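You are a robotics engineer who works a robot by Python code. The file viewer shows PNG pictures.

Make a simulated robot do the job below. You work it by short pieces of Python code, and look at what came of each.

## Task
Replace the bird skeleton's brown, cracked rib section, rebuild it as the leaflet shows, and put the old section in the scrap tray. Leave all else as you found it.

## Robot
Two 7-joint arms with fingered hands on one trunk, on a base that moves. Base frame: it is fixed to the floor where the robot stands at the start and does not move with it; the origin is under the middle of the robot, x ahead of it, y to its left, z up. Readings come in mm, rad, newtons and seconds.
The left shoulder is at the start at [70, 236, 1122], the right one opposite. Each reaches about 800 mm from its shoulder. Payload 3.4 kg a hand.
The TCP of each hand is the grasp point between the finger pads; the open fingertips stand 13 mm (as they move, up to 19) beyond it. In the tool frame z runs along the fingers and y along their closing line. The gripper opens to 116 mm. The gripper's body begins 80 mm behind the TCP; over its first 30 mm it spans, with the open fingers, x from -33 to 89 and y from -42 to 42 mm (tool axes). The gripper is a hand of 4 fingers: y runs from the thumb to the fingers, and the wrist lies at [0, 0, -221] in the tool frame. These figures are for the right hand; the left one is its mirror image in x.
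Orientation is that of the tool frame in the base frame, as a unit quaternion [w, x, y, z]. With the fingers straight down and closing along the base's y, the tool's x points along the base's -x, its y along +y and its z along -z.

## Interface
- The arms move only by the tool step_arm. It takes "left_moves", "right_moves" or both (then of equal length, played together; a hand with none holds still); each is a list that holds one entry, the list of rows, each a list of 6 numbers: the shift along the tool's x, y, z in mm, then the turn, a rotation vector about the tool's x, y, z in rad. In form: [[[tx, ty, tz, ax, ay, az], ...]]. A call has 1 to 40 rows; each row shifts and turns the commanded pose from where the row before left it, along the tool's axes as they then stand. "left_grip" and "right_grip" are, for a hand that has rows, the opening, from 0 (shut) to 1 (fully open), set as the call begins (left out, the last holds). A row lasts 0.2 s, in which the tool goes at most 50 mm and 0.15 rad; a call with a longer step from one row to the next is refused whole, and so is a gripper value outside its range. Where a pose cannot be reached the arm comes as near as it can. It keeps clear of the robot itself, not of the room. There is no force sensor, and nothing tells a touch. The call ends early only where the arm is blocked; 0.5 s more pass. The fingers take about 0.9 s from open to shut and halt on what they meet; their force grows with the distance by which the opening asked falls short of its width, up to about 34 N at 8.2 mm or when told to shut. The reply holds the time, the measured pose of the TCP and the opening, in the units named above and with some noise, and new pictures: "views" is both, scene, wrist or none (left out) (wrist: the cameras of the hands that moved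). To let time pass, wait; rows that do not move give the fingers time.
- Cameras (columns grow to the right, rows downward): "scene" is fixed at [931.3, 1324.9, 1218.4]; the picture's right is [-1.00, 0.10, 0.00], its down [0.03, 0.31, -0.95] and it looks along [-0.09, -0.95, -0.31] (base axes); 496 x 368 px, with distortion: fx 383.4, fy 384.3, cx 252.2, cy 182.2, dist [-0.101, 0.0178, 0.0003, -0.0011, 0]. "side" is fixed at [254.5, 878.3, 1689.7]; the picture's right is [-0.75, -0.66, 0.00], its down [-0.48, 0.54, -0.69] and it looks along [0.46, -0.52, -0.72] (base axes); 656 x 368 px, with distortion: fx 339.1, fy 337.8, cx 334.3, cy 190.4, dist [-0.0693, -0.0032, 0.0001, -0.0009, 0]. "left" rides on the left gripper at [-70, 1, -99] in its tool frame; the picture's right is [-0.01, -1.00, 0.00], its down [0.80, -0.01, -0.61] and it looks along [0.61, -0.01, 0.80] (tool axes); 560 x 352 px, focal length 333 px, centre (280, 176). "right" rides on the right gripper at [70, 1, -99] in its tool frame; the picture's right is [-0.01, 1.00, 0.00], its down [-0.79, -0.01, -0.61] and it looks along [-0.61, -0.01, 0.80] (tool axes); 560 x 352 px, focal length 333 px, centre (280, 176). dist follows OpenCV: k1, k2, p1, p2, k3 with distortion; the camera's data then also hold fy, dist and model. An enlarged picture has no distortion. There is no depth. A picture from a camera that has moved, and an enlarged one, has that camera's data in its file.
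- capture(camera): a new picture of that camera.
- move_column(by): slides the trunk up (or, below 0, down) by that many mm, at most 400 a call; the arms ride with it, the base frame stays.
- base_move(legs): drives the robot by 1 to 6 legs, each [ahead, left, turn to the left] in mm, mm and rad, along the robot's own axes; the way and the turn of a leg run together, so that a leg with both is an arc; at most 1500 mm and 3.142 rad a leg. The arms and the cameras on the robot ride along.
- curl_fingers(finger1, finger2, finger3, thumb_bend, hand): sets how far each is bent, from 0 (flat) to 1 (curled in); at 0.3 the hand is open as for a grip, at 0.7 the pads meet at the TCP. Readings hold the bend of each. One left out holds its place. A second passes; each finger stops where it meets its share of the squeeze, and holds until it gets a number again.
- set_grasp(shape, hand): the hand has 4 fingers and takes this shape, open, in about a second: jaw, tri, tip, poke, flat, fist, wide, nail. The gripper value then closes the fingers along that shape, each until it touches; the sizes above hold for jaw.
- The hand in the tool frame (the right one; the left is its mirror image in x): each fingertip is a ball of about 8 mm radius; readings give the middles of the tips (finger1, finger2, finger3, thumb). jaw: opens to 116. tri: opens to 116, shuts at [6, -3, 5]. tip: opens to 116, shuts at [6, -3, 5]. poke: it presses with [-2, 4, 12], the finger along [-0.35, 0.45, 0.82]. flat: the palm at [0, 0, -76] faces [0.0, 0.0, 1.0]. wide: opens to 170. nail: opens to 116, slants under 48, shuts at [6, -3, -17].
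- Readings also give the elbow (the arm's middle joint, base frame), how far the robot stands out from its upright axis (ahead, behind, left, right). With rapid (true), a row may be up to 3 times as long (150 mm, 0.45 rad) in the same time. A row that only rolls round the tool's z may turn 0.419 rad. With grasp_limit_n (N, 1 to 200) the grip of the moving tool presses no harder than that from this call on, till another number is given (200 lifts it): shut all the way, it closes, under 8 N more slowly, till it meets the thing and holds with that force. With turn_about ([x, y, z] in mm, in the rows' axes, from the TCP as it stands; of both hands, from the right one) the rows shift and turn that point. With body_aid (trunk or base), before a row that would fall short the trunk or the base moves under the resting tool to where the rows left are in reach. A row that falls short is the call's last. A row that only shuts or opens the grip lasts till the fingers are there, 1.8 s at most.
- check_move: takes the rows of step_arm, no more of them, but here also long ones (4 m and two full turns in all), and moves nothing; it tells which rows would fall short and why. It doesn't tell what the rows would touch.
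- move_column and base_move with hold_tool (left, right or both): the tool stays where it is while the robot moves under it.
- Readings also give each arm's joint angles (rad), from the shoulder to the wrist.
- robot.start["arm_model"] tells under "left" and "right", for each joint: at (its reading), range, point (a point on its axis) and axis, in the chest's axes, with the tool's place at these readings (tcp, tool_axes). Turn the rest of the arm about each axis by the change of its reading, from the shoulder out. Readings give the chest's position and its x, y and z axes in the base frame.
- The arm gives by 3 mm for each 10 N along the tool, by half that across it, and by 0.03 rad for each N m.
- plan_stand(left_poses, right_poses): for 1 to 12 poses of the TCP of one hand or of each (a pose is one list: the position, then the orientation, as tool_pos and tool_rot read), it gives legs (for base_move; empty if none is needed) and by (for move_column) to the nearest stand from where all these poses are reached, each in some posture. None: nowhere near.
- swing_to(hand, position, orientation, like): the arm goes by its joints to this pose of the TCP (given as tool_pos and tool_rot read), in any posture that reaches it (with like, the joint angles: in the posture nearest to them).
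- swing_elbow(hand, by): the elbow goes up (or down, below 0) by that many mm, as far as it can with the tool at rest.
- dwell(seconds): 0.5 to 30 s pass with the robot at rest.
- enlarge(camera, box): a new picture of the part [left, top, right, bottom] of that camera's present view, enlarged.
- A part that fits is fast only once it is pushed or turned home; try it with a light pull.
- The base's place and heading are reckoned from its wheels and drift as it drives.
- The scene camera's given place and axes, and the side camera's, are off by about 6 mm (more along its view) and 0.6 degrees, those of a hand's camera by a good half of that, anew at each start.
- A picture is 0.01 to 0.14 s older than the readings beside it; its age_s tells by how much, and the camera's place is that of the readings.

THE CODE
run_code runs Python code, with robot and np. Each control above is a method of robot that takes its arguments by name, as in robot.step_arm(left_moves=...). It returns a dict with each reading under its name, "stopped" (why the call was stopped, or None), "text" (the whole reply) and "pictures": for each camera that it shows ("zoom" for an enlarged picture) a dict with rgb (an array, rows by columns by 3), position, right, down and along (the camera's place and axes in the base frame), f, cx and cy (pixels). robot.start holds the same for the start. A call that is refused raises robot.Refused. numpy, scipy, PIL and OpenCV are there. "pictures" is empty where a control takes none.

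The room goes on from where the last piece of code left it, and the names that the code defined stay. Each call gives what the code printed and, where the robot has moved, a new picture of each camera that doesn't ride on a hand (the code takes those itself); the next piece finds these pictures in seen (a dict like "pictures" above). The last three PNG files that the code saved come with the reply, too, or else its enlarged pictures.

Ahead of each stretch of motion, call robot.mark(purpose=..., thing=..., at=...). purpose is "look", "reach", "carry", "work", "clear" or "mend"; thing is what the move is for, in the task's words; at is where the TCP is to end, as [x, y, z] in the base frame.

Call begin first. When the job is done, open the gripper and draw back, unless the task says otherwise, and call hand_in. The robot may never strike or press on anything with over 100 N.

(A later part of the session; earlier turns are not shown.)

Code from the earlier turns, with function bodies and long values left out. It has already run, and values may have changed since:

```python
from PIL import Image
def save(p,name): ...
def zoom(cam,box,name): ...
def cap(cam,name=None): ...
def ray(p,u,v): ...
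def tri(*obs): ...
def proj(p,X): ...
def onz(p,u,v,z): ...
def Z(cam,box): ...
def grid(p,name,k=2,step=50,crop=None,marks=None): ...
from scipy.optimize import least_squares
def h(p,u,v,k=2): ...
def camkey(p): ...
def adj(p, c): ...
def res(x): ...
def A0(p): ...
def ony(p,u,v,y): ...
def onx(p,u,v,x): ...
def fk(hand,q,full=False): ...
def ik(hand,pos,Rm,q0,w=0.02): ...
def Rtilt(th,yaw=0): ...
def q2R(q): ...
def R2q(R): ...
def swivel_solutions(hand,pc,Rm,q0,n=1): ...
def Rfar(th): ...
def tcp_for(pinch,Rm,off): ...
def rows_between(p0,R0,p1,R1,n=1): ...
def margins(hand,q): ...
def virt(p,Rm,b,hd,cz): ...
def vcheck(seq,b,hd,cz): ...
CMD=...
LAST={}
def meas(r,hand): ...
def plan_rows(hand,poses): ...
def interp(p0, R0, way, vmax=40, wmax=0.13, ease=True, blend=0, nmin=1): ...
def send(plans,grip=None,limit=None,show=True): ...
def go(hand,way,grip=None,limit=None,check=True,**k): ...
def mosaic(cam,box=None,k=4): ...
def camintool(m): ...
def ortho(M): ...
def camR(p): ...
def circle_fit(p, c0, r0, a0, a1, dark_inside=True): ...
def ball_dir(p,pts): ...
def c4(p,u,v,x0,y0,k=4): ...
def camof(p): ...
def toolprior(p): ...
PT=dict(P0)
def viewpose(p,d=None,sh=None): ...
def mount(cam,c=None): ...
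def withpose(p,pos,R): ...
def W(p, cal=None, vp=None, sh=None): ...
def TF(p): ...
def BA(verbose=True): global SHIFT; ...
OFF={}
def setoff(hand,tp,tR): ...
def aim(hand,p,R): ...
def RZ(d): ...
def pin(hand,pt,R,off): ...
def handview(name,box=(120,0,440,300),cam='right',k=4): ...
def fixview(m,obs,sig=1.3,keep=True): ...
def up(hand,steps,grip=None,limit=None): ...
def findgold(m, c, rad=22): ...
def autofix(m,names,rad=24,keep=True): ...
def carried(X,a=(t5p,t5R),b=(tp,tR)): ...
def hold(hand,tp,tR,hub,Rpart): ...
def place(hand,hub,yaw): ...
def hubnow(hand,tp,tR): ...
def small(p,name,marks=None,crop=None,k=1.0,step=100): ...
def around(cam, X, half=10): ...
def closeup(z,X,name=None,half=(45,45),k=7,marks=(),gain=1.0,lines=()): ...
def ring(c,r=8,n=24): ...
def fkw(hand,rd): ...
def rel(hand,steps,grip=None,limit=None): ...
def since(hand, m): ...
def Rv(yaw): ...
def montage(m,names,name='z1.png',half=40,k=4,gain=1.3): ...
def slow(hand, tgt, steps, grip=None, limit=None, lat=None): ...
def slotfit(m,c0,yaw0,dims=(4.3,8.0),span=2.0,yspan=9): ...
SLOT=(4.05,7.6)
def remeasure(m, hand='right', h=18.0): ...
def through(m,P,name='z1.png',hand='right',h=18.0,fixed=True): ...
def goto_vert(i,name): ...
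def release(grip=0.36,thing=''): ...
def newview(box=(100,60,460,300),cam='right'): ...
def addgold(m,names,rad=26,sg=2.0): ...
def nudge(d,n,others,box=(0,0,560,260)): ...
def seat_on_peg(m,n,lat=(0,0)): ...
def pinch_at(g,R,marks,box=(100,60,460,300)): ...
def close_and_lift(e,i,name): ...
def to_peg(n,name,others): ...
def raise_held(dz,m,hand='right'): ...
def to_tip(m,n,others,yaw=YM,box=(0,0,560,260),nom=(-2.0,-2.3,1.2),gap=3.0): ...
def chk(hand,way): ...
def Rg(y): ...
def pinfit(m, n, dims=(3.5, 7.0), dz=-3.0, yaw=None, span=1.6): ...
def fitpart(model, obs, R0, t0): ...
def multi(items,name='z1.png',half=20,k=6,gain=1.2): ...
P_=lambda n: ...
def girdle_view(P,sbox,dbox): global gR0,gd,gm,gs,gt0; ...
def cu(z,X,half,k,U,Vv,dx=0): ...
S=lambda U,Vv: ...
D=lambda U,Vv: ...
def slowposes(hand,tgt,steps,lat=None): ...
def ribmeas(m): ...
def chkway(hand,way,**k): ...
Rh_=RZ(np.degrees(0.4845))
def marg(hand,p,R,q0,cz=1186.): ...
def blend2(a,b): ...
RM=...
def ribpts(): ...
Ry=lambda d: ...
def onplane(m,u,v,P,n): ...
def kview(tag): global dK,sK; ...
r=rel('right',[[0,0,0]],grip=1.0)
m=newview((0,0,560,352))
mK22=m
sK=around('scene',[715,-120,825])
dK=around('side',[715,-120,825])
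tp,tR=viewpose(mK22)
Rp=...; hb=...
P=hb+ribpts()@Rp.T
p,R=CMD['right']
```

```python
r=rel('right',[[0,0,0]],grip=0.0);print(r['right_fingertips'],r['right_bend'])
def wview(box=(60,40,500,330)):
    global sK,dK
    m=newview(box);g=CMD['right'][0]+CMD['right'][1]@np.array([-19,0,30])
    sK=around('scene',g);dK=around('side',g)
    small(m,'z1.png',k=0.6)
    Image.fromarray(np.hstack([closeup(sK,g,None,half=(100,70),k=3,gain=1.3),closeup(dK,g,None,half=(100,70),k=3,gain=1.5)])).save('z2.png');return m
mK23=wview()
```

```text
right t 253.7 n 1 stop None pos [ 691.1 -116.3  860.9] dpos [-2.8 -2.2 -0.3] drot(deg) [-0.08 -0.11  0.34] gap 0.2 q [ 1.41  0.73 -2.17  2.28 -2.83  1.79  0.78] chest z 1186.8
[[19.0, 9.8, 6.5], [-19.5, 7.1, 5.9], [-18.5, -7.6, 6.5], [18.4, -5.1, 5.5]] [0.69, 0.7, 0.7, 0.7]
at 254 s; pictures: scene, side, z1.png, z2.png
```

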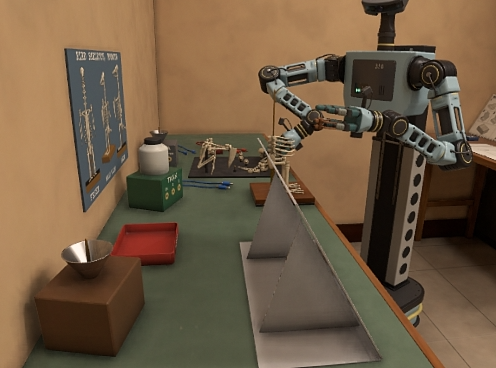

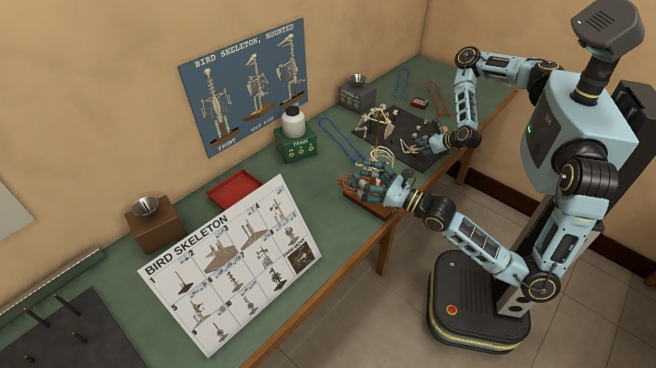

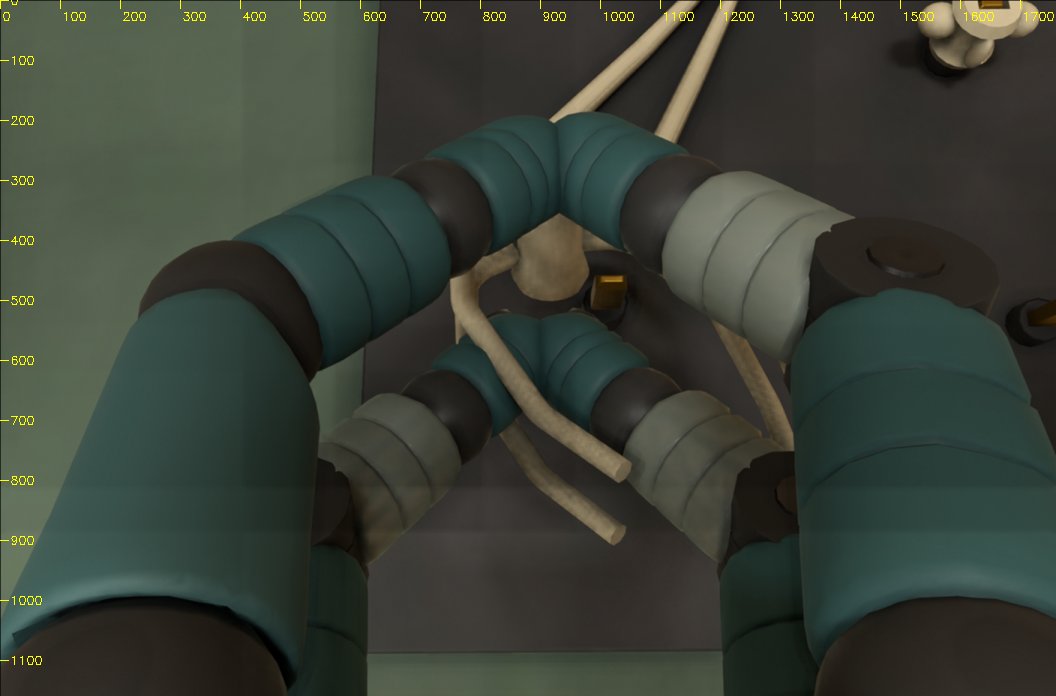

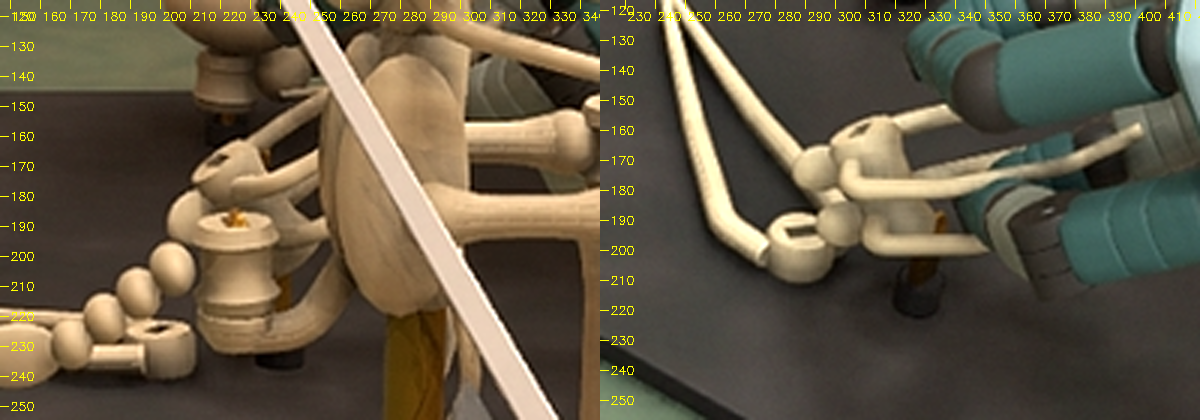

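```python
tp,tR=viewpose(mK23)
Rp,hb=fitpart(RM,[('UL',mK23,1038,782),('LL',mK23,1027,892),('aL',mK23,772,497),('top',sK,218.5,168),('top',dK,301,158.5),('UL',dK,388.5,158.5)],RZ(22)@Ry(35),np.array([708,-120,820.]))
print('part in tool\n',tR.T@Rp,tR.T@(hb-tp),'lowest',(hb+Rp@RM['blL'])[2]-5.5)
p,R=CMD['right']
robot.mark(purpose='mend',thing='new rib section (set it down on the bare table)',at=(p+[22,116,-22]).round().tolist())
r=go('right',[(p+[3,15,12],R),(p+[20,105,8],R),(p+[22,116,-22],R)],vmax=25,blend=12)
r=rel('right',[[0,0,0]],grip=1.0);print(r['right_fingertips'],r['right_bend'])
mK24=wview((0,0,560,352));small(mK24,'z1.png',k=0.5)
```

```text
res [-0.5 -1.9 -2.9 -7.2 -0.6  2.5 -0.2 -1.2  6.9  1.9 20.1  3.3] t [ 707.66 -117.48  817.06] rot [10.3  35.8  18.67]
part in tool
 [[ 0.02  0.02  1.  ]
 [-0.4  -0.92  0.03]
 [ 0.92 -0.4  -0.01]] [-24.17  -0.44  40.22] lowest 811.3937473575581
right t 256.9 n 8 stop None pos [712.8  -0.9 838. ] dpos [-3.1 -2.8 -1.2] drot(deg) [-0.14 -0.11  0.19] gap 0.2 q [ 1.44  0.31 -2.12  1.84 -2.59  1.67  0.79] chest z 1184.9
right t 258.7 n 1 stop None pos [712.7  -1.8 839.1] dpos [-3.2 -3.7 -0.1] drot(deg) [-0.08 -0.11  0.34] gap 115.3 q [ 1.44  0.31 -2.12  1.84 -2.59  1.66  0.79] chest z 1185.6
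[[18.9, 65.7, 4.2], [-19.1, 67.0, 3.5], [-18.9, -70.4, 3.3], [18.7, -65.6, 4.8]] [0.3, 0.29, 0.26, 0.3]
at 259 s; pictures: scene, side, z2.png, z1.png
```

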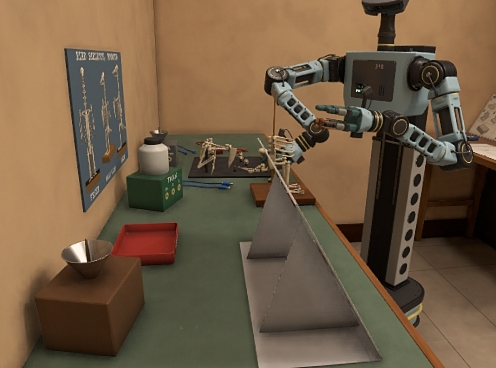

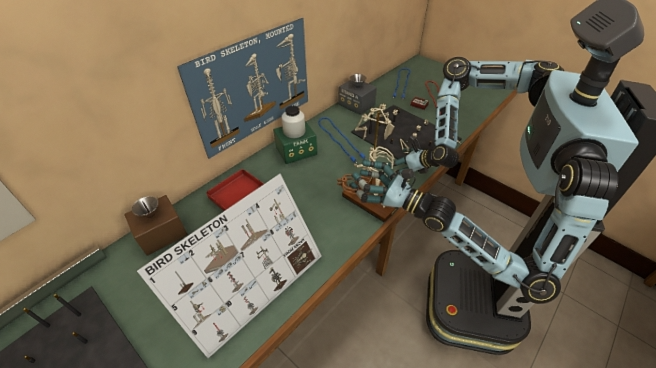

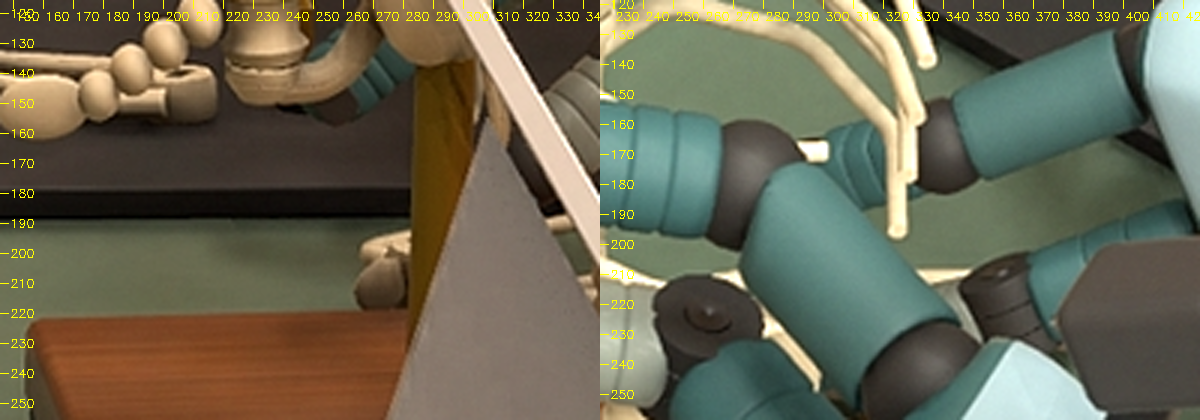

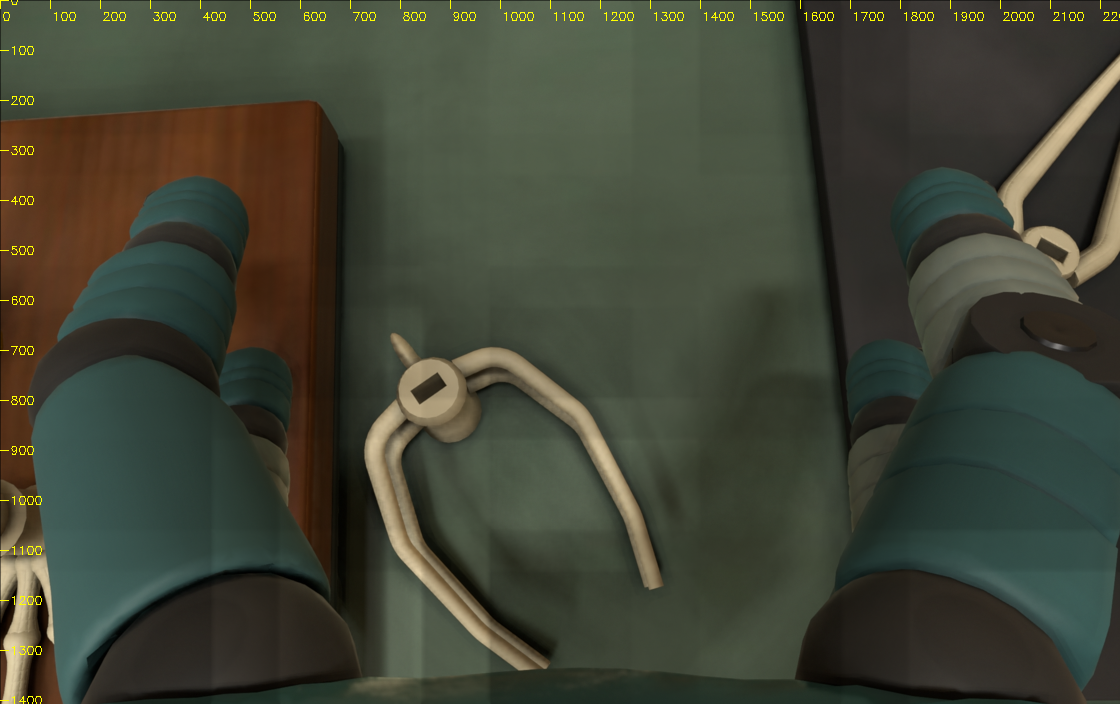

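```python
tp,tR=viewpose(mK24)
Rp,hb=fitpart(RM,[('top',mK24,858,774),('UR',mK24,1308,1170),('aR',mK24,1166,836),('aL',mK24,808,1094),('cL',mK24,746,880),('cR',mK24,1000,712),('kR',mK24,1266,1030),('kL',mK24,962,1258)],RZ(28)@Ry(2),np.array([690,25,782.]))
for n in RM: print(n,(hb+Rp@RM[n]).round(1),end='; ')
print();print(Rp)
w=W(mK24)
for z in (798,802,806): print(z,onz(w,630,202,z),onz(w,618,1000,z))
print('foot',onz(w,688,295,782),onz(w,688,1180,782));print('mat edge',onz(w,1680,720,788),onz(w,1600,10,788))
P=hb+ribpts()@Rp.T
small(mK24,'z1.png',marks=[proj(w,x) for x in P],crop=(400,560,1400,1400),k=1.0)
sT=around('scene',[740,60,795]);closeup(sT,[740,60,795],'z2.png',half=(160,90),k=4,gain=1.3,marks=[hb+Rp@RM[n] for n in('top','blU','blL','UL','UR')])
```

```text
res [-2.4 -2.3 -5.5 -4.   0.1  2.   4.1 -0.4  0.9  4.9  3.6 -4.1  3.4 -0.2 -3.8  4. ] t [708.41  29.63 776.09] rot [-4.72  5.05 31.15]
top [710.1  32.4 803.7]; UL [644.4  10.8 795.1]; UR [661.2 -16.8 796.9]; LL [643.7   9.5 781.2]; LR [660.5 -18.1 782.9]; blU [720.7  38.5 797.1]; blL [719.8  37.1 783.2]; bot [708.4  29.6 776.1]; aL [673.1  39.6 795.7]; aR [699.9  -4.4 798.5]; kL [653.   23.6 795.3]; kR [676.5 -14.9 797.7]; cL [698.   47.3 796.8]; cR [718.1  14.3 798.9]; 
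[[ 0.85 -0.52  0.06]
 [ 0.51  0.85  0.1 ]
 [-0.11 -0.05  0.99]]
798 [795.22  63.32 798.  ] [685.55  62.36 798.  ]
802 [792.24  61.79 802.  ] [685.28  60.85 802.  ]
806 [789.26  60.25 806.  ] [685.01  59.33 806.  ]
foot [790.24  60.35 782.  ] [663.59  58.98 782.  ]
mat edge [712.39 -73.86 788.  ] [824.84 -81.67 788.  ]
at 259 s; pictures: z1.png, z2.png
```

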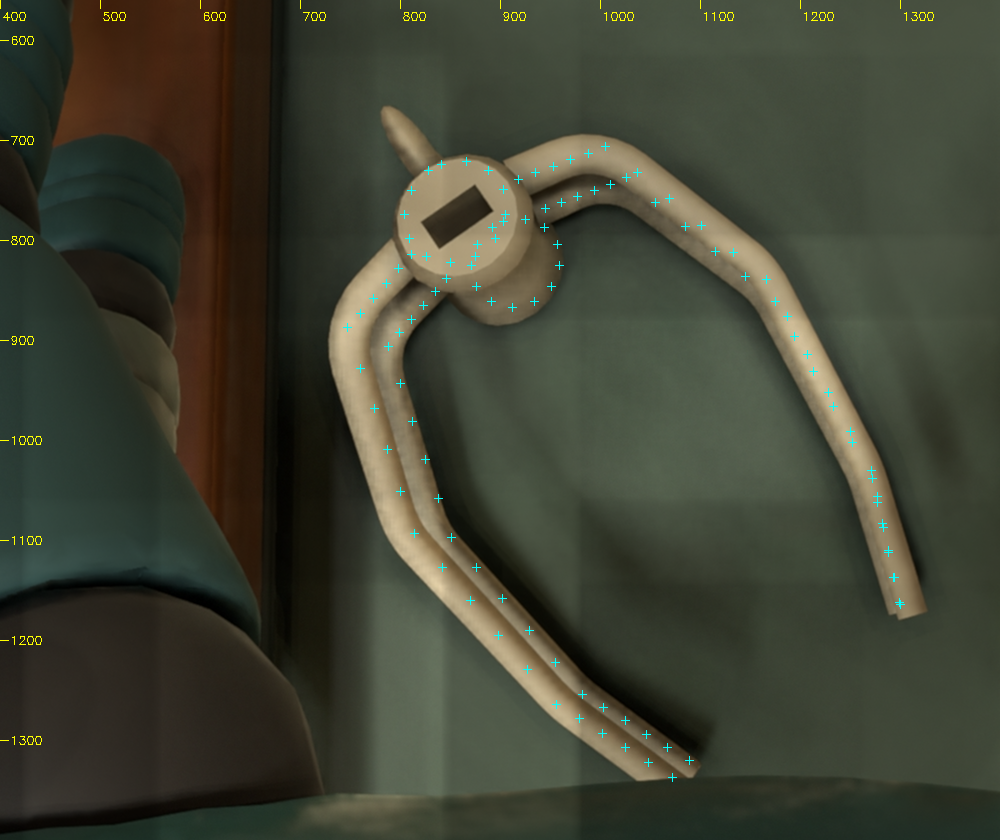

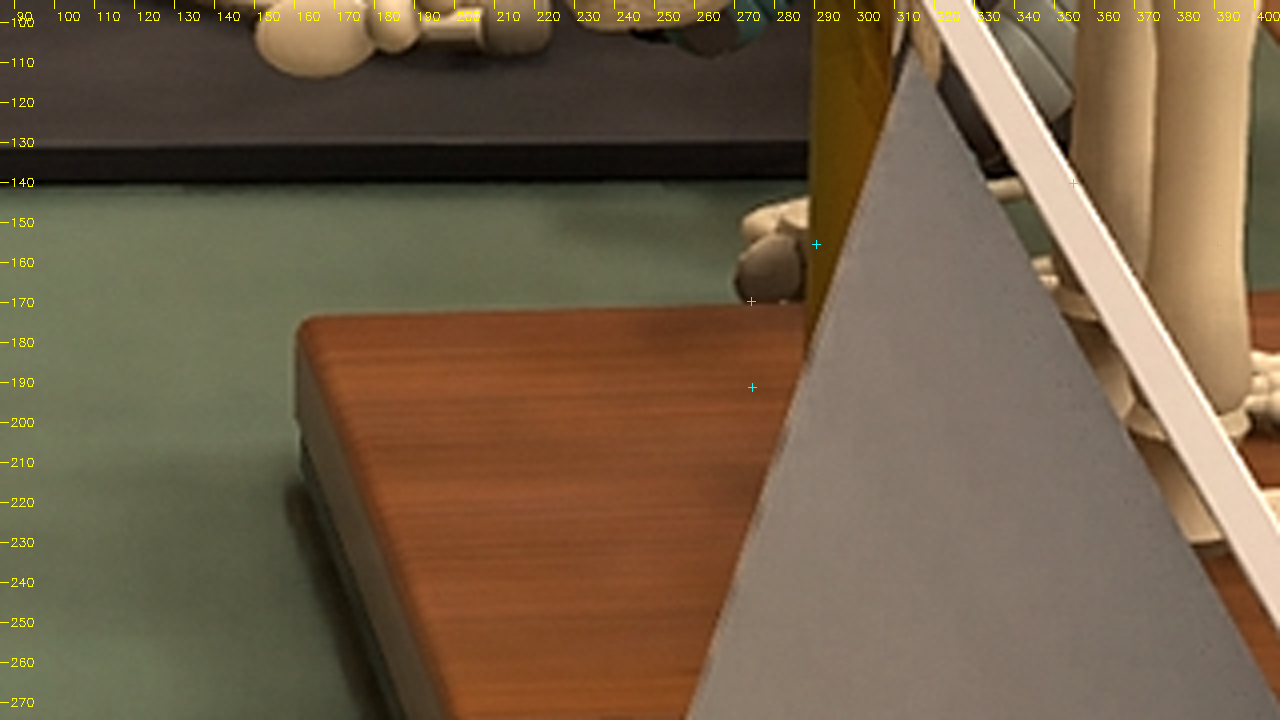

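```python
w=W(mK24);ZT=782.0
pit=2.4
topw=onz(w,858,774,ZT+28.1)
# points on the upper ribs (centre line), left and right
uvs=dict(cR=(997,710),aR=(1167,832),kR=(1268,1025),UR=(1310,1168),cL=(742,884),aL=(800,1094),kL=(962,1272))
zp=dict(c=21.3,a=16.4,k=13.6,U=13.0)
yaw=31.
for it in range(4):
    Rp=RZ(yaw)@Ry(pit);hb=topw-Rp@RM['top'];L={}
    for n,uv in uvs.items():
        X=onplane(mK24,*uv,hb+Rp[:,2]*zp[n[0]],Rp[:,2]);L[n]=Rp.T@(X-hb)
    yaw+=np.degrees(np.mean([np.arctan2(-(L[a+'L'][1]+L[a+'R'][1]),-(L[a+'L'][0]+L[a+'R'][0])) for a in 'ak']))
print('hub',hb,'yaw',yaw);[print(n,L[n].round(1)) for n in L]
print('blade in scene',proj(W(sT),hb+Rp@RM['blU']))
c_,yw_,sc_,cn_=slotfit(mK24,topw,yaw,SLOT,span=1.0,yspan=6);print(c_,yw_,sc_)
hbT,RpT=hb.copy(),Rp.copy()
```

```text
hub [707.24  30.16 782.32] yaw 31.32316183611555
cR [ -1.  -17.7  21.3]
aR [-24.4 -26.1  16.4]
kR [-49.7 -22.5  13.6]
UR [-65.2 -16.8  13. ]
cL [-1.  18.6 21.3]
aL [-24.5  26.4  16.4]
kL [-51.3  22.   13.6]
blade in scene [277.22 157.54]
[708.01  30.91 810.1 ] 32.029544223558744 20.345245361328125
at 259 s; pictures: none, as the robot has not moved
```

```python
q=np.array(LAST['right']['right_joint angles'])
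def scan(hand,items,q,cz=1186.):
    for nm,p,R in items:
        q,e,mg_=marg(hand,p,R,q,cz);pts=fk(hand,q,True)[2];el=np.array([220,-115,cz])+Rh_@pts[3]
        print(nm,np.round(p),q.round(2),'err',round(e,1),'margin',round(mg_,2),'elbow',el.round())
    return q
items=[('up',(700,-20,900),RZ(0)@Rfar(25))]+[('c%d'%c,(690,-20,900),RZ(c)@Rfar(0)) for c in (45,90,135,170)]+[('yaw%d'%y,(680,0,795),RZ(y)@Rtilt(7)) for y in (0,15,31)]+[('lift',(680,0,1000),RZ(0)@Rtilt(9)),('hover',(696,141,1170),RZ(0)@Rtilt(9)),('mid',(696,141,1080),RZ(0)@Rtilt(9)),('seat',(696,141,999),RZ(0)@Rtilt(9))]
scan('right',items,q)
print()
items=[('up',(700,-20,900),RZ(0)@Rfar(25))]+[('c%d'%c,(690,-20,900),RZ(c)@Rfar(0)) for c in (-45,-90,-120)]+[('yaw%d'%y,(680,0,795),RZ(y)@Rtilt(7)) for y in (45,31,15)]
_=scan('right',items,q)
```

```text
up [700 -20 900] [ 1.65  0.62 -1.93  2.01 -2.06  1.41  0.4 ] err 0.0 margin 0.51 elbow [ 664. -304. 1196.]
c45 [690 -20 900] [ 1.63  0.66 -1.84  1.76 -1.57  1.33 -0.78] err 0.0 margin 0.67 elbow [ 664. -315. 1192.]
c90 [690 -20 900] [ 1.63  0.66 -1.84  1.76 -1.57  1.33 -1.56] err 0.0 margin 0.67 elbow [ 664. -315. 1193.]
c135 [690 -20 900] [ 1.63  0.66 -1.84  1.76 -1.57  1.33 -2.35] err 0.0 margin 0.65 elbow [ 664. -315. 1193.]
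c170 [690 -20 900] [ 1.63  0.66 -1.84  1.77 -1.57  1.34 -2.96] err 0.1 margin 0.04 elbow [ 664. -315. 1192.]
yaw0 [680   0 795] [ 1.67  0.39 -2.24  1.67 -1.68  0.96 -2.91] err 0.1 margin 0.09 elbow [ 660. -246. 1195.]
yaw15 [680   0 795] [ 1.88  0.21 -2.54  1.75 -1.58  0.66 -3.  ] err 11.5 margin 0.0 elbow [ 644. -207. 1247.]
yaw31 [680   0 795] [ 1.9   0.22 -2.57  1.84 -1.84  0.61 -3.  ] err 29.5 margin 0.0 elbow [ 644. -211. 1250.]
lift [ 680    0 1000] [ 1.79  0.62 -1.71  1.86 -1.56  1.53 -2.99] err 0.1 margin 0.01 elbow [ 660. -304. 1234.]
hover [ 696  141 1170] [ 1.9   0.1  -1.4   1.19 -1.57  1.82 -3.  ] err 41.7 margin 0.0 elbow [ 618. -172. 1280.]
mid [ 696  141 1080] [ 1.81  0.13 -1.56  1.27 -1.57  1.66 -3.  ] err 27.6 margin 0.0 elbow [ 629. -175. 1253.]
seat [696 141 999] [ 1.75  0.12 -1.73  1.29 -1.57  1.48 -3.  ] err 19.4 margin 0.0 elbow [ 632. -173. 1231.]

up [700 -20 900] [ 1.65  0.62 -1.93  2.01 -2.06  1.41  0.4 ] err 0.0 margin 0.51 elbow [ 664. -304. 1196.]
c-45 [690 -20 900] [ 1.63  0.66 -1.84  1.77 -1.57  1.33  0.79] err 0.0 margin 0.67 elbow [ 664. -315. 1192.]
c-90 [690 -20 900] [ 1.63  0.66 -1.84  1.77 -1.57  1.33  1.58] err 0.0 margin 0.67 elbow [ 664. -315. 1193.]
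c-120 [690 -20 900] [ 1.63  0.66 -1.84  1.77 -1.57  1.33  2.1 ] err 0.0 margin 0.67 elbow [ 664. -315. 1193.]
yaw45 [680   0 795] [ 1.1   0.63 -1.54  1.71 -2.07  1.31  2.4 ] err 0.0 margin 0.6 elbow [ 642. -316. 1080.]
yaw31 [680   0 795] [ 0.85  0.57 -1.23  1.71 -2.26  1.5   2.55] err 0.0 margin 0.45 elbow [ 617. -316. 1033.]
yaw15 [680   0 795] [ 0.65  0.46 -0.97  1.69 -2.47  1.66  2.7 ] err 0.0 margin 0.3 elbow [ 585. -303.  993.]
at 259 s; pictures: none, as the robot has not moved
```

```python
q=np.array(LAST['right']['right_joint angles'])
rod_items=[('lift',(680,0,1000),RZ(10)@Rtilt(9)),('lift2',(680,60,1170),RZ(0)@Rtilt(9)),('hover',(696,141,1170),RZ(0)@Rtilt(9)),('tip',(696,141,1140),RZ(0)@Rtilt(9)),('mid',(696,141,1080),RZ(0)@Rtilt(9)),('seat',(696,141,999),RZ(0)@Rtilt(9))]
items=[('c%d'%c,(690,-20,900),RZ(c)@Rfar(0)) for c in (-45,-90,-120)]+[('yaw%d'%y,(680,0,795),RZ(y)@Rtilt(7)) for y in (31,)]+rod_items
for cz in (1186.,1300.):
    print('cz',cz);_=scan('right',items,q,cz)
print('flipped');_=scan('right',[('yaw31',(680,0,795),RZ(31)@Rtilt(7))]+rod_items,np.array([1.6,0.6,-1.8,1.7,1.5,-1.3,0.]))
print('far-camera');_=scan('right',[(n,p,R@RZ(180)) for n,p,R in [('yaw31',(680,0,795),RZ(31)@Rtilt(7))]+rod_items],q)
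```

```text
cz 1186.0
c-45 [690 -20 900] [ 1.63  0.66 -1.84  1.77 -1.57  1.34  0.79] err 0.0 margin 0.67 elbow [ 664. -316. 1192.]
c-90 [690 -20 900] [ 1.63  0.66 -1.84  1.77 -1.57  1.33  1.58] err 0.0 margin 0.67 elbow [ 664. -315. 1193.]
c-120 [690 -20 900] [ 1.63  0.66 -1.84  1.77 -1.57  1.33  2.1 ] err 0.0 margin 0.67 elbow [ 664. -315. 1193.]
yaw31 [680   0 795] [ 0.86  0.57 -1.23  1.71 -2.26  1.49  2.55] err 0.0 margin 0.45 elbow [ 617. -316. 1033.]
lift [ 680    0 1000] [ 1.13  0.51 -0.98  1.88 -2.02  2.    3.  ] err 0.3 margin 0.0 elbow [ 649. -285. 1095.]
lift2 [ 680   60 1170] [ 2.58  0.1  -2.35  1.38 -0.61  1.37  2.84] err 0.0 margin 0.16 elbow [ 536. -224. 1408.]
hover [ 696  141 1170] [ 2.29 -0.15 -2.21  0.83 -0.73  1.57  2.81] err 0.0 margin 0.19 elbow [ 549. -139. 1349.]
tip [ 696  141 1140] [ 2.29 -0.13 -2.26  0.94 -0.7   1.47  2.83] err 0.0 margin 0.17 elbow [ 551. -143. 1350.]
mid [ 696  141 1080] [ 2.26 -0.13 -2.34  1.08 -0.68  1.3   2.88] err 0.0 margin 0.13 elbow [ 557. -142. 1343.]
seat [696 141 999] [ 2.16 -0.16 -2.42  1.16 -0.72  1.12  2.93] err 0.1 margin 0.07 elbow [ 568. -131. 1318.]
cz 1300.0
c-45 [690 -20 900] [ 1.28  0.61 -1.75  1.6  -1.83  1.24  0.76] err 0.0 margin 0.76 elbow [ 654. -304. 1226.]
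c-90 [690 -20 900] [ 1.28  0.61 -1.75  1.6  -1.83  1.24  1.54] err 0.0 margin 0.76 elbow [ 654. -304. 1226.]
c-120 [690 -20 900] [ 1.27  0.61 -1.74  1.6  -1.84  1.25  2.07] err 0.0 margin 0.76 elbow [ 654. -304. 1225.]
yaw31 [680   0 795] [ 0.79  0.47 -1.4   1.39 -2.33  1.19  2.51] err 0.0 margin 0.49 elbow [ 600. -293. 1123.]
lift [ 680    0 1000] [ 0.79  0.47 -0.93  1.85 -2.36  1.87  2.87] err 0.0 margin 0.13 elbow [ 608. -296. 1133.]
lift2 [ 680   60 1170] [ 1.36  0.28 -1.03  1.51 -1.96  2.01  3.  ] err 29.3 margin 0.0 elbow [ 650. -216. 1259.]
hover [ 696  141 1170] [ 1.42 -0.03 -1.02  1.11 -2.15  1.97  3.  ] err 0.2 margin 0.0 elbow [ 615. -138. 1276.]
tip [ 696  141 1140] [ 1.32 -0.04 -0.96  1.15 -2.27  1.97  2.98] err 0.1 margin 0.02 elbow [ 610. -138. 1248.]
mid [ 696  141 1080] [ 1.12 -0.07 -0.88  1.17 -2.48  1.93  2.92] err 0.1 margin 0.07 elbow [ 594. -140. 1200.]
seat [696 141 999] [ 0.97 -0.08 -0.89  1.12 -2.62  1.79  2.87] err 0.0 margin 0.13 elbow [ 576. -146. 1161.]
flipped
yaw31 [680   0 795] [ 1.28  0.6  -1.75  1.71  1.16 -1.22 -0.42] err 0.0 margin 0.79 elbow [ 654. -303. 1112.]
lift [ 680    0 1000] [ 1.95  0.61 -1.89  1.88  1.68 -1.38 -0.03] err 0.0 margin 0.63 elbow [ 652. -307. 1266.]
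lift2 [ 680   60 1170] [ 2.35  0.25 -1.99  1.38  2.18 -1.55 -0.12] err 0.0 margin 0.45 elbow [ 588. -239. 1368.]
hover [ 696  141 1170] [ 2.18 -0.09 -1.96  0.83  2.14 -1.66 -0.26] err 0.0 margin 0.32 elbow [ 568. -144. 1332.]
tip [ 696  141 1140] [ 2.13 -0.04 -1.93  0.94  2.08 -1.6  -0.2 ] err 0.0 margin 0.36 elbow [ 581. -151. 1323.]
mid [ 696  141 1080] [ 2.01  0.02 -1.89  1.08  1.94 -1.52 -0.11] err 0.0 margin 0.42 elbow [ 603. -158. 1295.]
seat [696 141 999] [ 1.81  0.07 -1.83  1.17  1.73 -1.45 -0.02] err 0.0 margin 0.47 elbow [ 623. -160. 1245.]
far-camera
yaw31 [680   0 795] [ 1.29  0.6  -1.76  1.71 -1.98  1.22 -0.42] err 0.0 margin 0.79 elbow [ 655. -302. 1113.]
lift [ 680    0 1000] [ 1.95  0.61 -1.89  1.88 -1.46  1.38 -0.03] err 0.0 margin 0.63 elbow [ 652. -307. 1266.]
lift2 [ 680   60 1170] [ 2.35  0.25 -2.    1.38 -0.95  1.55 -0.12] err 0.0 margin 0.46 elbow [ 587. -239. 1370.]
hover [ 696  141 1170] [ 2.18 -0.09 -1.96  0.83 -0.99  1.65 -0.26] err 0.0 margin 0.31 elbow [ 567. -144. 1333.]
tip [ 696  141 1140] [ 2.13 -0.04 -1.94  0.94 -1.05  1.6  -0.2 ] err 0.0 margin 0.36 elbow [ 580. -151. 1323.]
mid [ 696  141 1080] [ 2.01  0.02 -1.89  1.08 -1.2   1.52 -0.11] err 0.0 margin 0.42 elbow [ 603. -158. 1295.]
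seat [696 141 999] [ 1.81  0.07 -1.83  1.17 -1.41  1.45 -0.02] err 0.0 margin 0.47 elbow [ 623. -160. 1245.]
at 259 s; pictures: none, as the robot has not moved
```

```python
RM.update(aL=np.array([-24.5,26.3,16.4]),aR=np.array([-24.5,-26.3,16.4]),kL=np.array([-50.5,22.3,12.6]),kR=np.array([-50.5,-22.3,12.6]),cL=np.array([-1,18.2,21.0]),cR=np.array([-1,-18.2,21.0]))
RIB=np.array([[1,8,22],[-1,18.2,21.0],[-24.5,26.3,16.4],[-50.5,22.3,12.6],[-66,16.3,13.0]])
yT=31.5;hbT=np.array([708.2,30.4,781.2]);RpT=RZ(yT)@Ry(2.4)
MID=np.array([0,0,5.]);OFF['right']=(np.array([-2.5,-2.5,0.3]),OFF['right'][1])
Rn=RZ(yT)@Rfar(6.7)
gN=hbT+RpT@np.array([-36,-21.5,10.5])      # middle of the four tips, left ones on the cage's centre line
robot.mark(purpose='mend',thing='new rib section (nudge it clear of the stand)',at=tcp_for(gN,Rn,MID).round().tolist())
p,R=CMD['right']
r=go('right',[(p+[-3,-4,18],R),pin('right',gN+[0,0,42],Rn,MID),pin('right',gN+[0,0,30],Rn,MID)],grip=0.25,limit=5,blend=8)
m=newview((0,0,560,352));mN=m;tp,tR=viewpose(m);w=W(m);print(r['right_fingertips'],'true-cmd',tp-CMD['right'][0])
small(m,'z1.png',marks=[proj(w,x) for x in hbT+ribpts()[::3]@RpT.T],k=0.55)
```

```text
right t 261.6 n 10 stop None pos [687.   -7.5 829.3] dpos [-4.1 -3.2  1.4] drot(deg) [-0.4   0.01  0.22] gap 28.1 q [ 1.55  0.61 -1.97  1.78 -1.8   1.13 -0.39] chest z 1185.6
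[[18.6, 21.9, 4.8], [-19.0, 22.6, 4.6], [-18.4, -22.0, 5.7], [18.5, -22.1, 5.3]] true-cmd [-4.37 -3.37  0.58]
at 262 s; pictures: scene, side, z1.png
```

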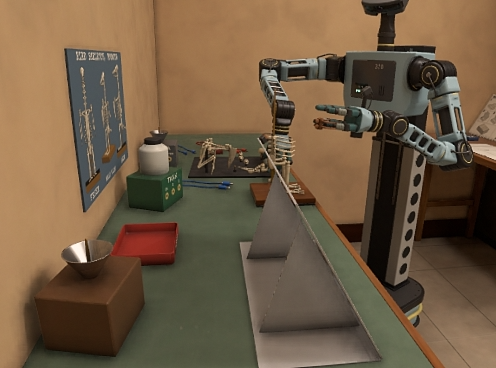

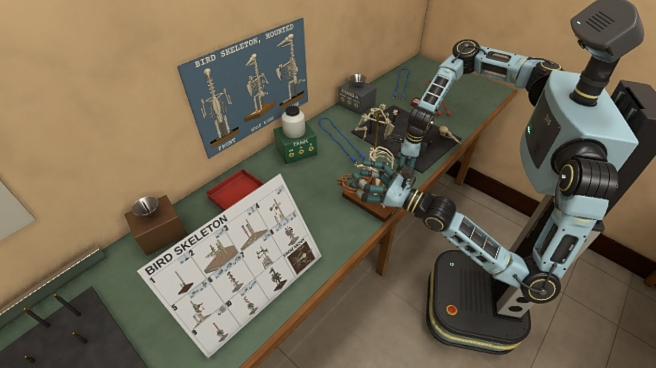

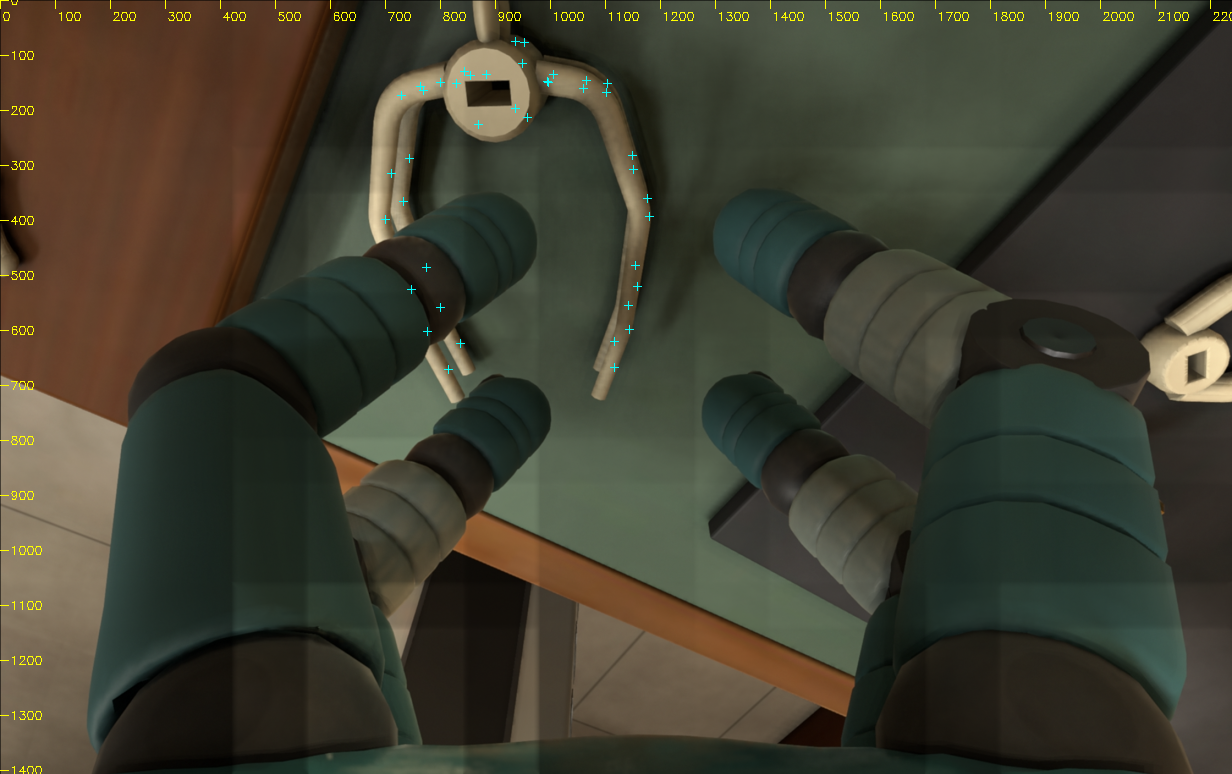

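```python
p,R=CMD['right'];ey=RZ(yT)@np.array([0,1,0.]);ex=RZ(yT)@np.array([1,0,0.]);ez=np.array([0,0,1.])
st=[-6*ez,-10*ez,-9*ez-2*ey,-4*ez-4*ey,-1*ez-5*ey,-5*ey,-5*ey,-5*ey,-5*ey,-4*ey,-2*ey,3*ey+3*ez,3*ey+11*ez,2*ey+14*ez]
r=rel('right',st)
g=hbT-22*ey+RpT@np.array([-30.5,0,9.0])
robot.mark(purpose='reach',thing='new rib section',at=tcp_for(g,Rn,MID).round().tolist())
r=go('right',[pin('right',g+[0,0,30],Rn,MID)],grip=0.47,vmax=12)
m=newview((60,0,500,260));mN=m;tp,tR=viewpose(m);w=W(m);print(r['right_fingertips'],'true-cmd',tp-CMD['right'][0])
small(m,'z1.png',marks=[proj(w,x) for x in hbT-22*ey+ribpts()[::3]@RpT.T],k=0.7)
```

```text
right t 265.2 n 14 stop None pos [705.4 -33.1 824.7] dpos [-0.9 -4.1 -1.2] drot(deg) [-0.39  0.01  0.11] gap 28.3 q [ 1.56  0.7  -1.99  1.8  -1.8   1.1  -0.45] chest z 1185.9
right t 266.5 n 4 stop None pos [694.3  -5.8 825.1] dpos [-1.7 -3.9 -1. ] drot(deg) [-0.39  0.01  0.11] gap 53.7 q [ 1.54  0.61 -1.97  1.75 -1.79  1.12 -0.41] chest z 1185.9
[[19.0, 35.7, 4.7], [-19.0, 35.3, 4.5], [-19.2, -34.3, 4.4], [18.3, -35.3, 4.2]] true-cmd [-1.84 -4.59 -1.11]
at 267 s; pictures: scene, side, z1.png
```

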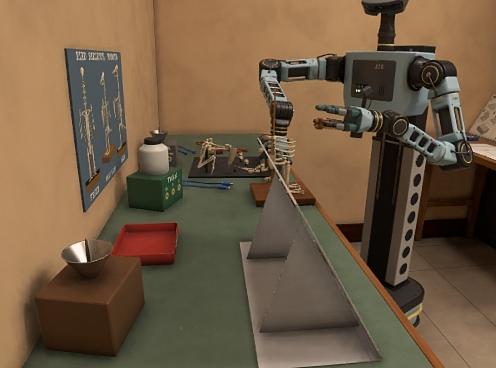

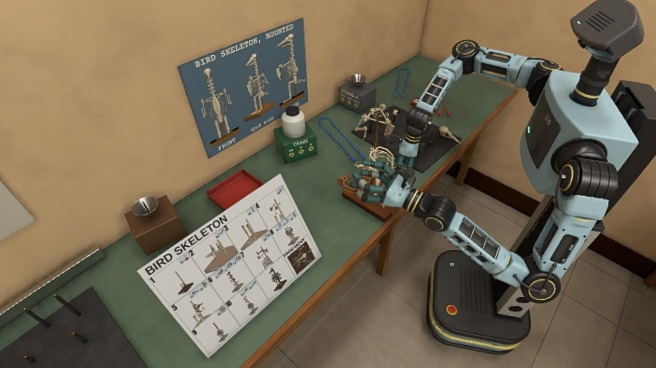

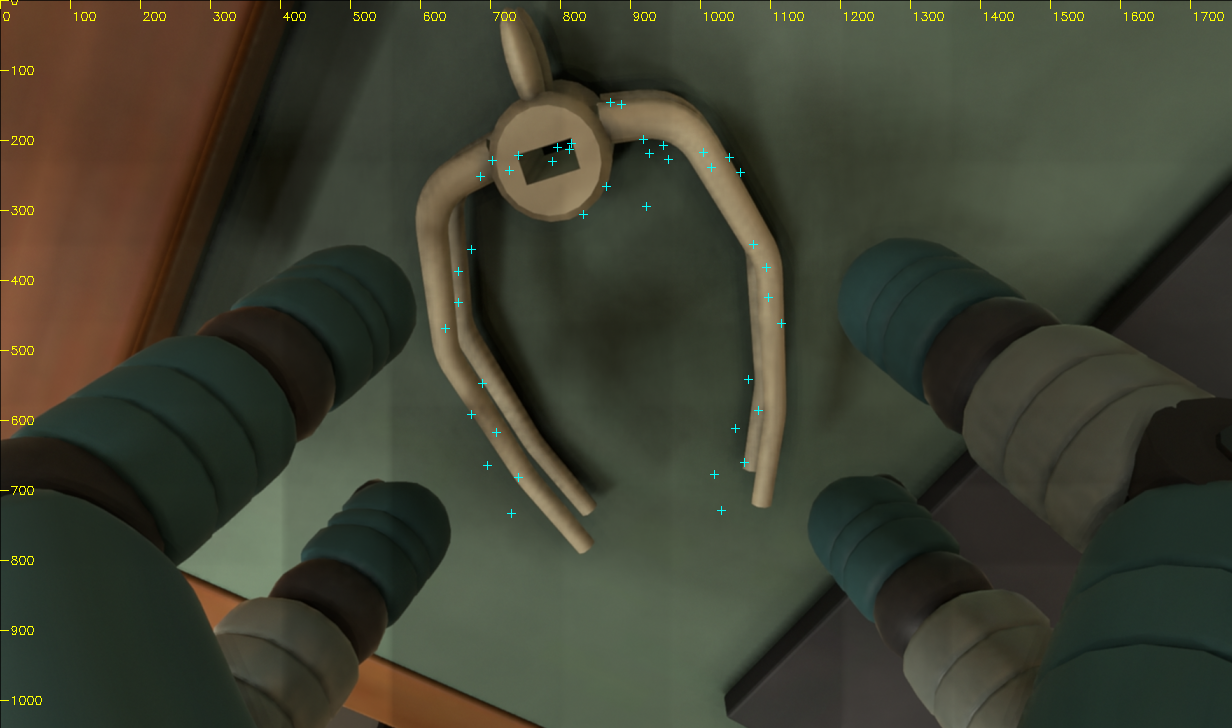

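```python
def fit_on_table(obs,hb0,yaw0,z=781.2,pit=2.4):
    def f(x):
        R=RZ(x[2])@Ry(pit);return np.r_[np.concatenate([(proj(W(p),np.array([x[0],x[1],x[3]])+R@RM[n])-[u,v])/(1 if n in('top','UL','UR') else 3) for n,p,u,v in obs]),(x[3]-z)/0.3]
    s=least_squares(f,[hb0[0],hb0[1],yaw0,z]);print('res',s.fun.round(1),s.x);return np.array([s.x[0],s.x[1],s.x[3]]),s.x[2]
hbT,yT=fit_on_table([('top',mN,789,230),('UL',mN,833,783),('UR',mN,1087,718),('aL',mN,641,508),('aR',mN,1103,375),('kR',mN,1107,595),('cL',mN,620,283),('cR',mN,975,165)],hbT,48)
RpT=RZ(yT)@Ry(2.4);Rn=RZ(yT)@Rfar(6.7);g=hbT+RpT@np.array([-30.5,0,9.0])
print('tips',[(tcp_for(g,Rn,MID)+Rn@np.array([sx*19,sy*35,5])).round(1) for sx in(1,-1) for sy in(1,-1)])
w=W(mN);print('base edge',onz(w,420,10,782),onz(w,260,440,782),'mat',onz(w,1600,420,788),onz(w,1040,985,788))
small(mN,'z1.png',marks=[proj(w,x) for x in hbT+ribpts()[::2]@RpT.T],crop=(500,0,1300,850),k=0.9)
```

```text
res [-0.9  1.1  0.9 -4.  -0.4  0.7 -1.6 -0.7  0.6  0.8  1.1 -1.1  0.1 -0.1  1.3  3.5  3.1] [717.64  18.96  46.5  782.13]
tips [array([735.3, -13.3, 794.6]), array([684.5,  34.9, 794.6]), array([709.3, -40.7, 790.2]), array([658.5,   7.5, 790.2])]
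base edge [712.71  61.9  782.  ] [658.83  62.01 782.  ] mat [743.54 -72.28 788.  ] [638.32 -65.27 788.  ]
at 267 s; pictures: z1.png
```

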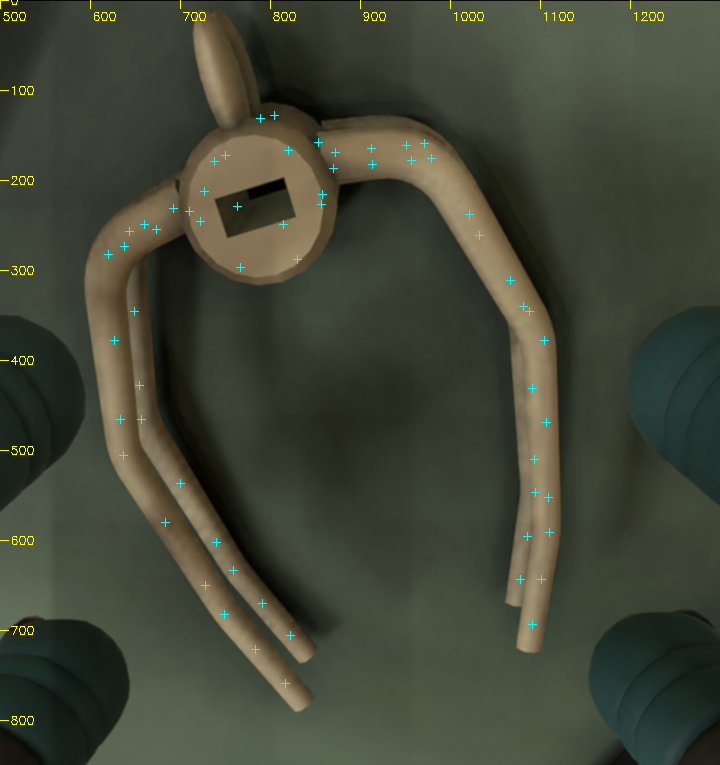

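```python
tp,tR=viewpose(mN);setoff('right',tp,tR);OFF['right']=(0.5*OFF['right'][0]+0.5*np.array([-2.5,-3.0,0.5]),OFF['right'][1])
r=slow('right',pin('right',g+[0,0,0.8],Rn,MID),[1,3,4,6,7,5,2.5,1],lat=[1,2,2,1.5,0,0,0,0])
m=newview((60,0,500,260));mN2=m;tp,tR=viewpose(m);w=W(m);print(r['right_fingertips'],'tips mid - g',(tp+tR@MID-g).round(1))
small(m,'z1.png',marks=[proj(w,hbT+RpT@RM[n]) for n in('top','UL','UR','aL','aR','kL','kR','LL','LR')],k=0.7)
```

```text
right t 268.5 n 8 stop None pos [696.1  -3.6 797.5] dpos [-2.6 -4.1 -1. ] drot(deg) [-0.39 -0.01  0.35] gap 53.7 q [ 1.49  0.59 -1.99  1.69 -1.8   1.04 -0.71] chest z 1185.9
[[19.0, 35.7, 4.7], [-19.0, 35.3, 4.5], [-19.2, -34.3, 4.4], [18.3, -35.3, 4.2]] tips mid - g [-0.7 -0.6 -0.4]
at 268 s; pictures: scene, side, z1.png
```

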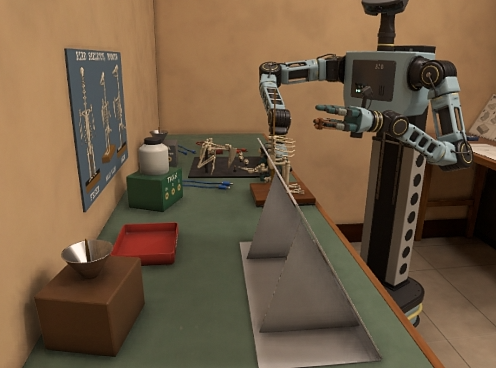

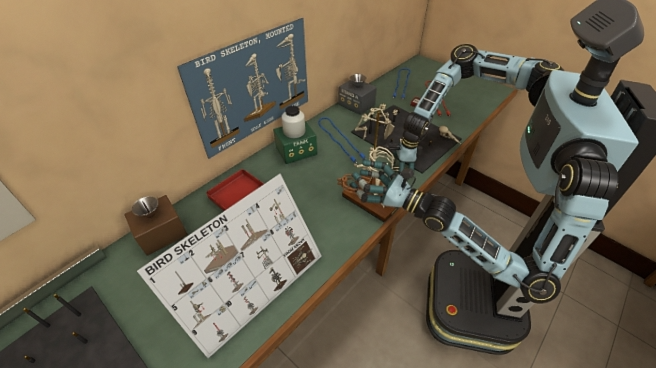

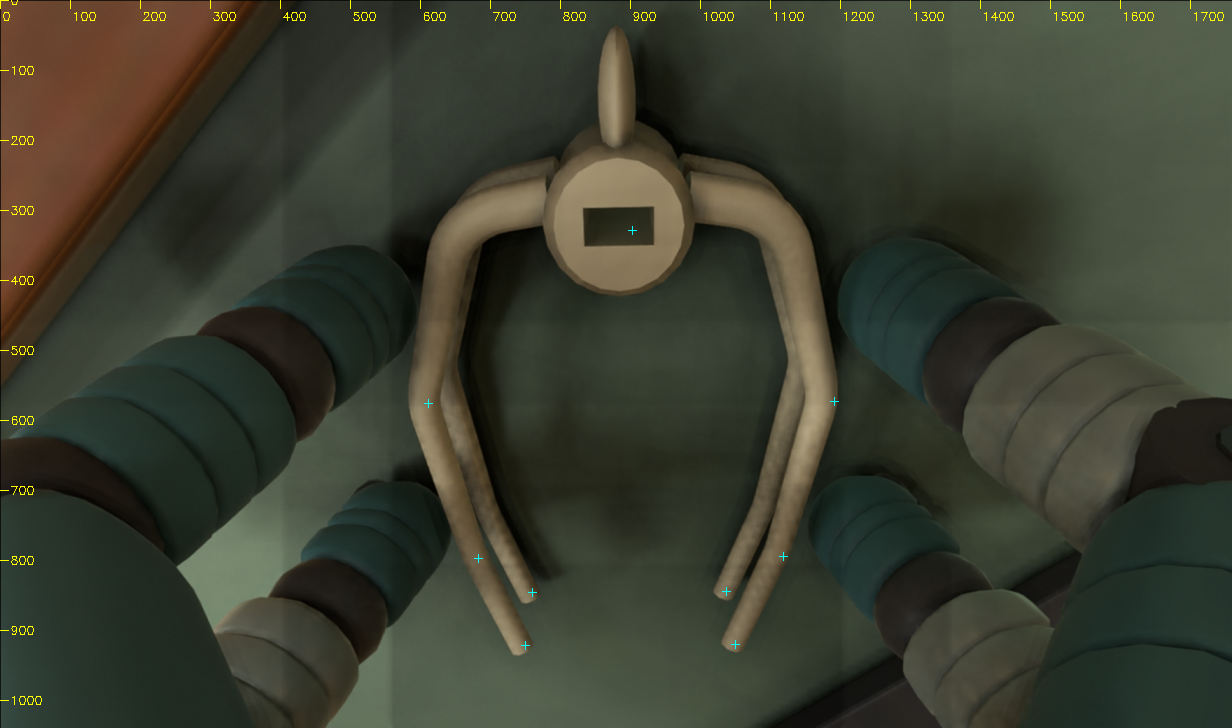

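```python
r=rel('right',[[0,0,0]],grip=0.2,limit=5);print(r['right_fingertips'],r['right_bend'])
m=newview((60,0,500,260));mN3=m;w=W(m)
small(m,'z1.png',marks=[proj(w,hbT+RpT@RM[n]) for n in('top','UL','UR','aL','aR','kL','kR','LL','LR')],k=0.7)
```

```text
right t 269.5 n 1 stop None pos [696.2  -3.7 797.4] dpos [-2.5 -4.2 -1.1] drot(deg) [-0.24 -0.07  0.4 ] gap 41.6 q [ 1.49  0.59 -1.99  1.69 -1.8   1.04 -0.71] chest z 1185.9
[[19.2, 27.4, 4.2], [-19.1, 27.6, 4.2], [-18.4, -28.0, 5.6], [18.5, -27.7, 4.4]] [0.56, 0.56, 0.56, 0.55]
at 270 s; pictures: scene, side, z1.png
```

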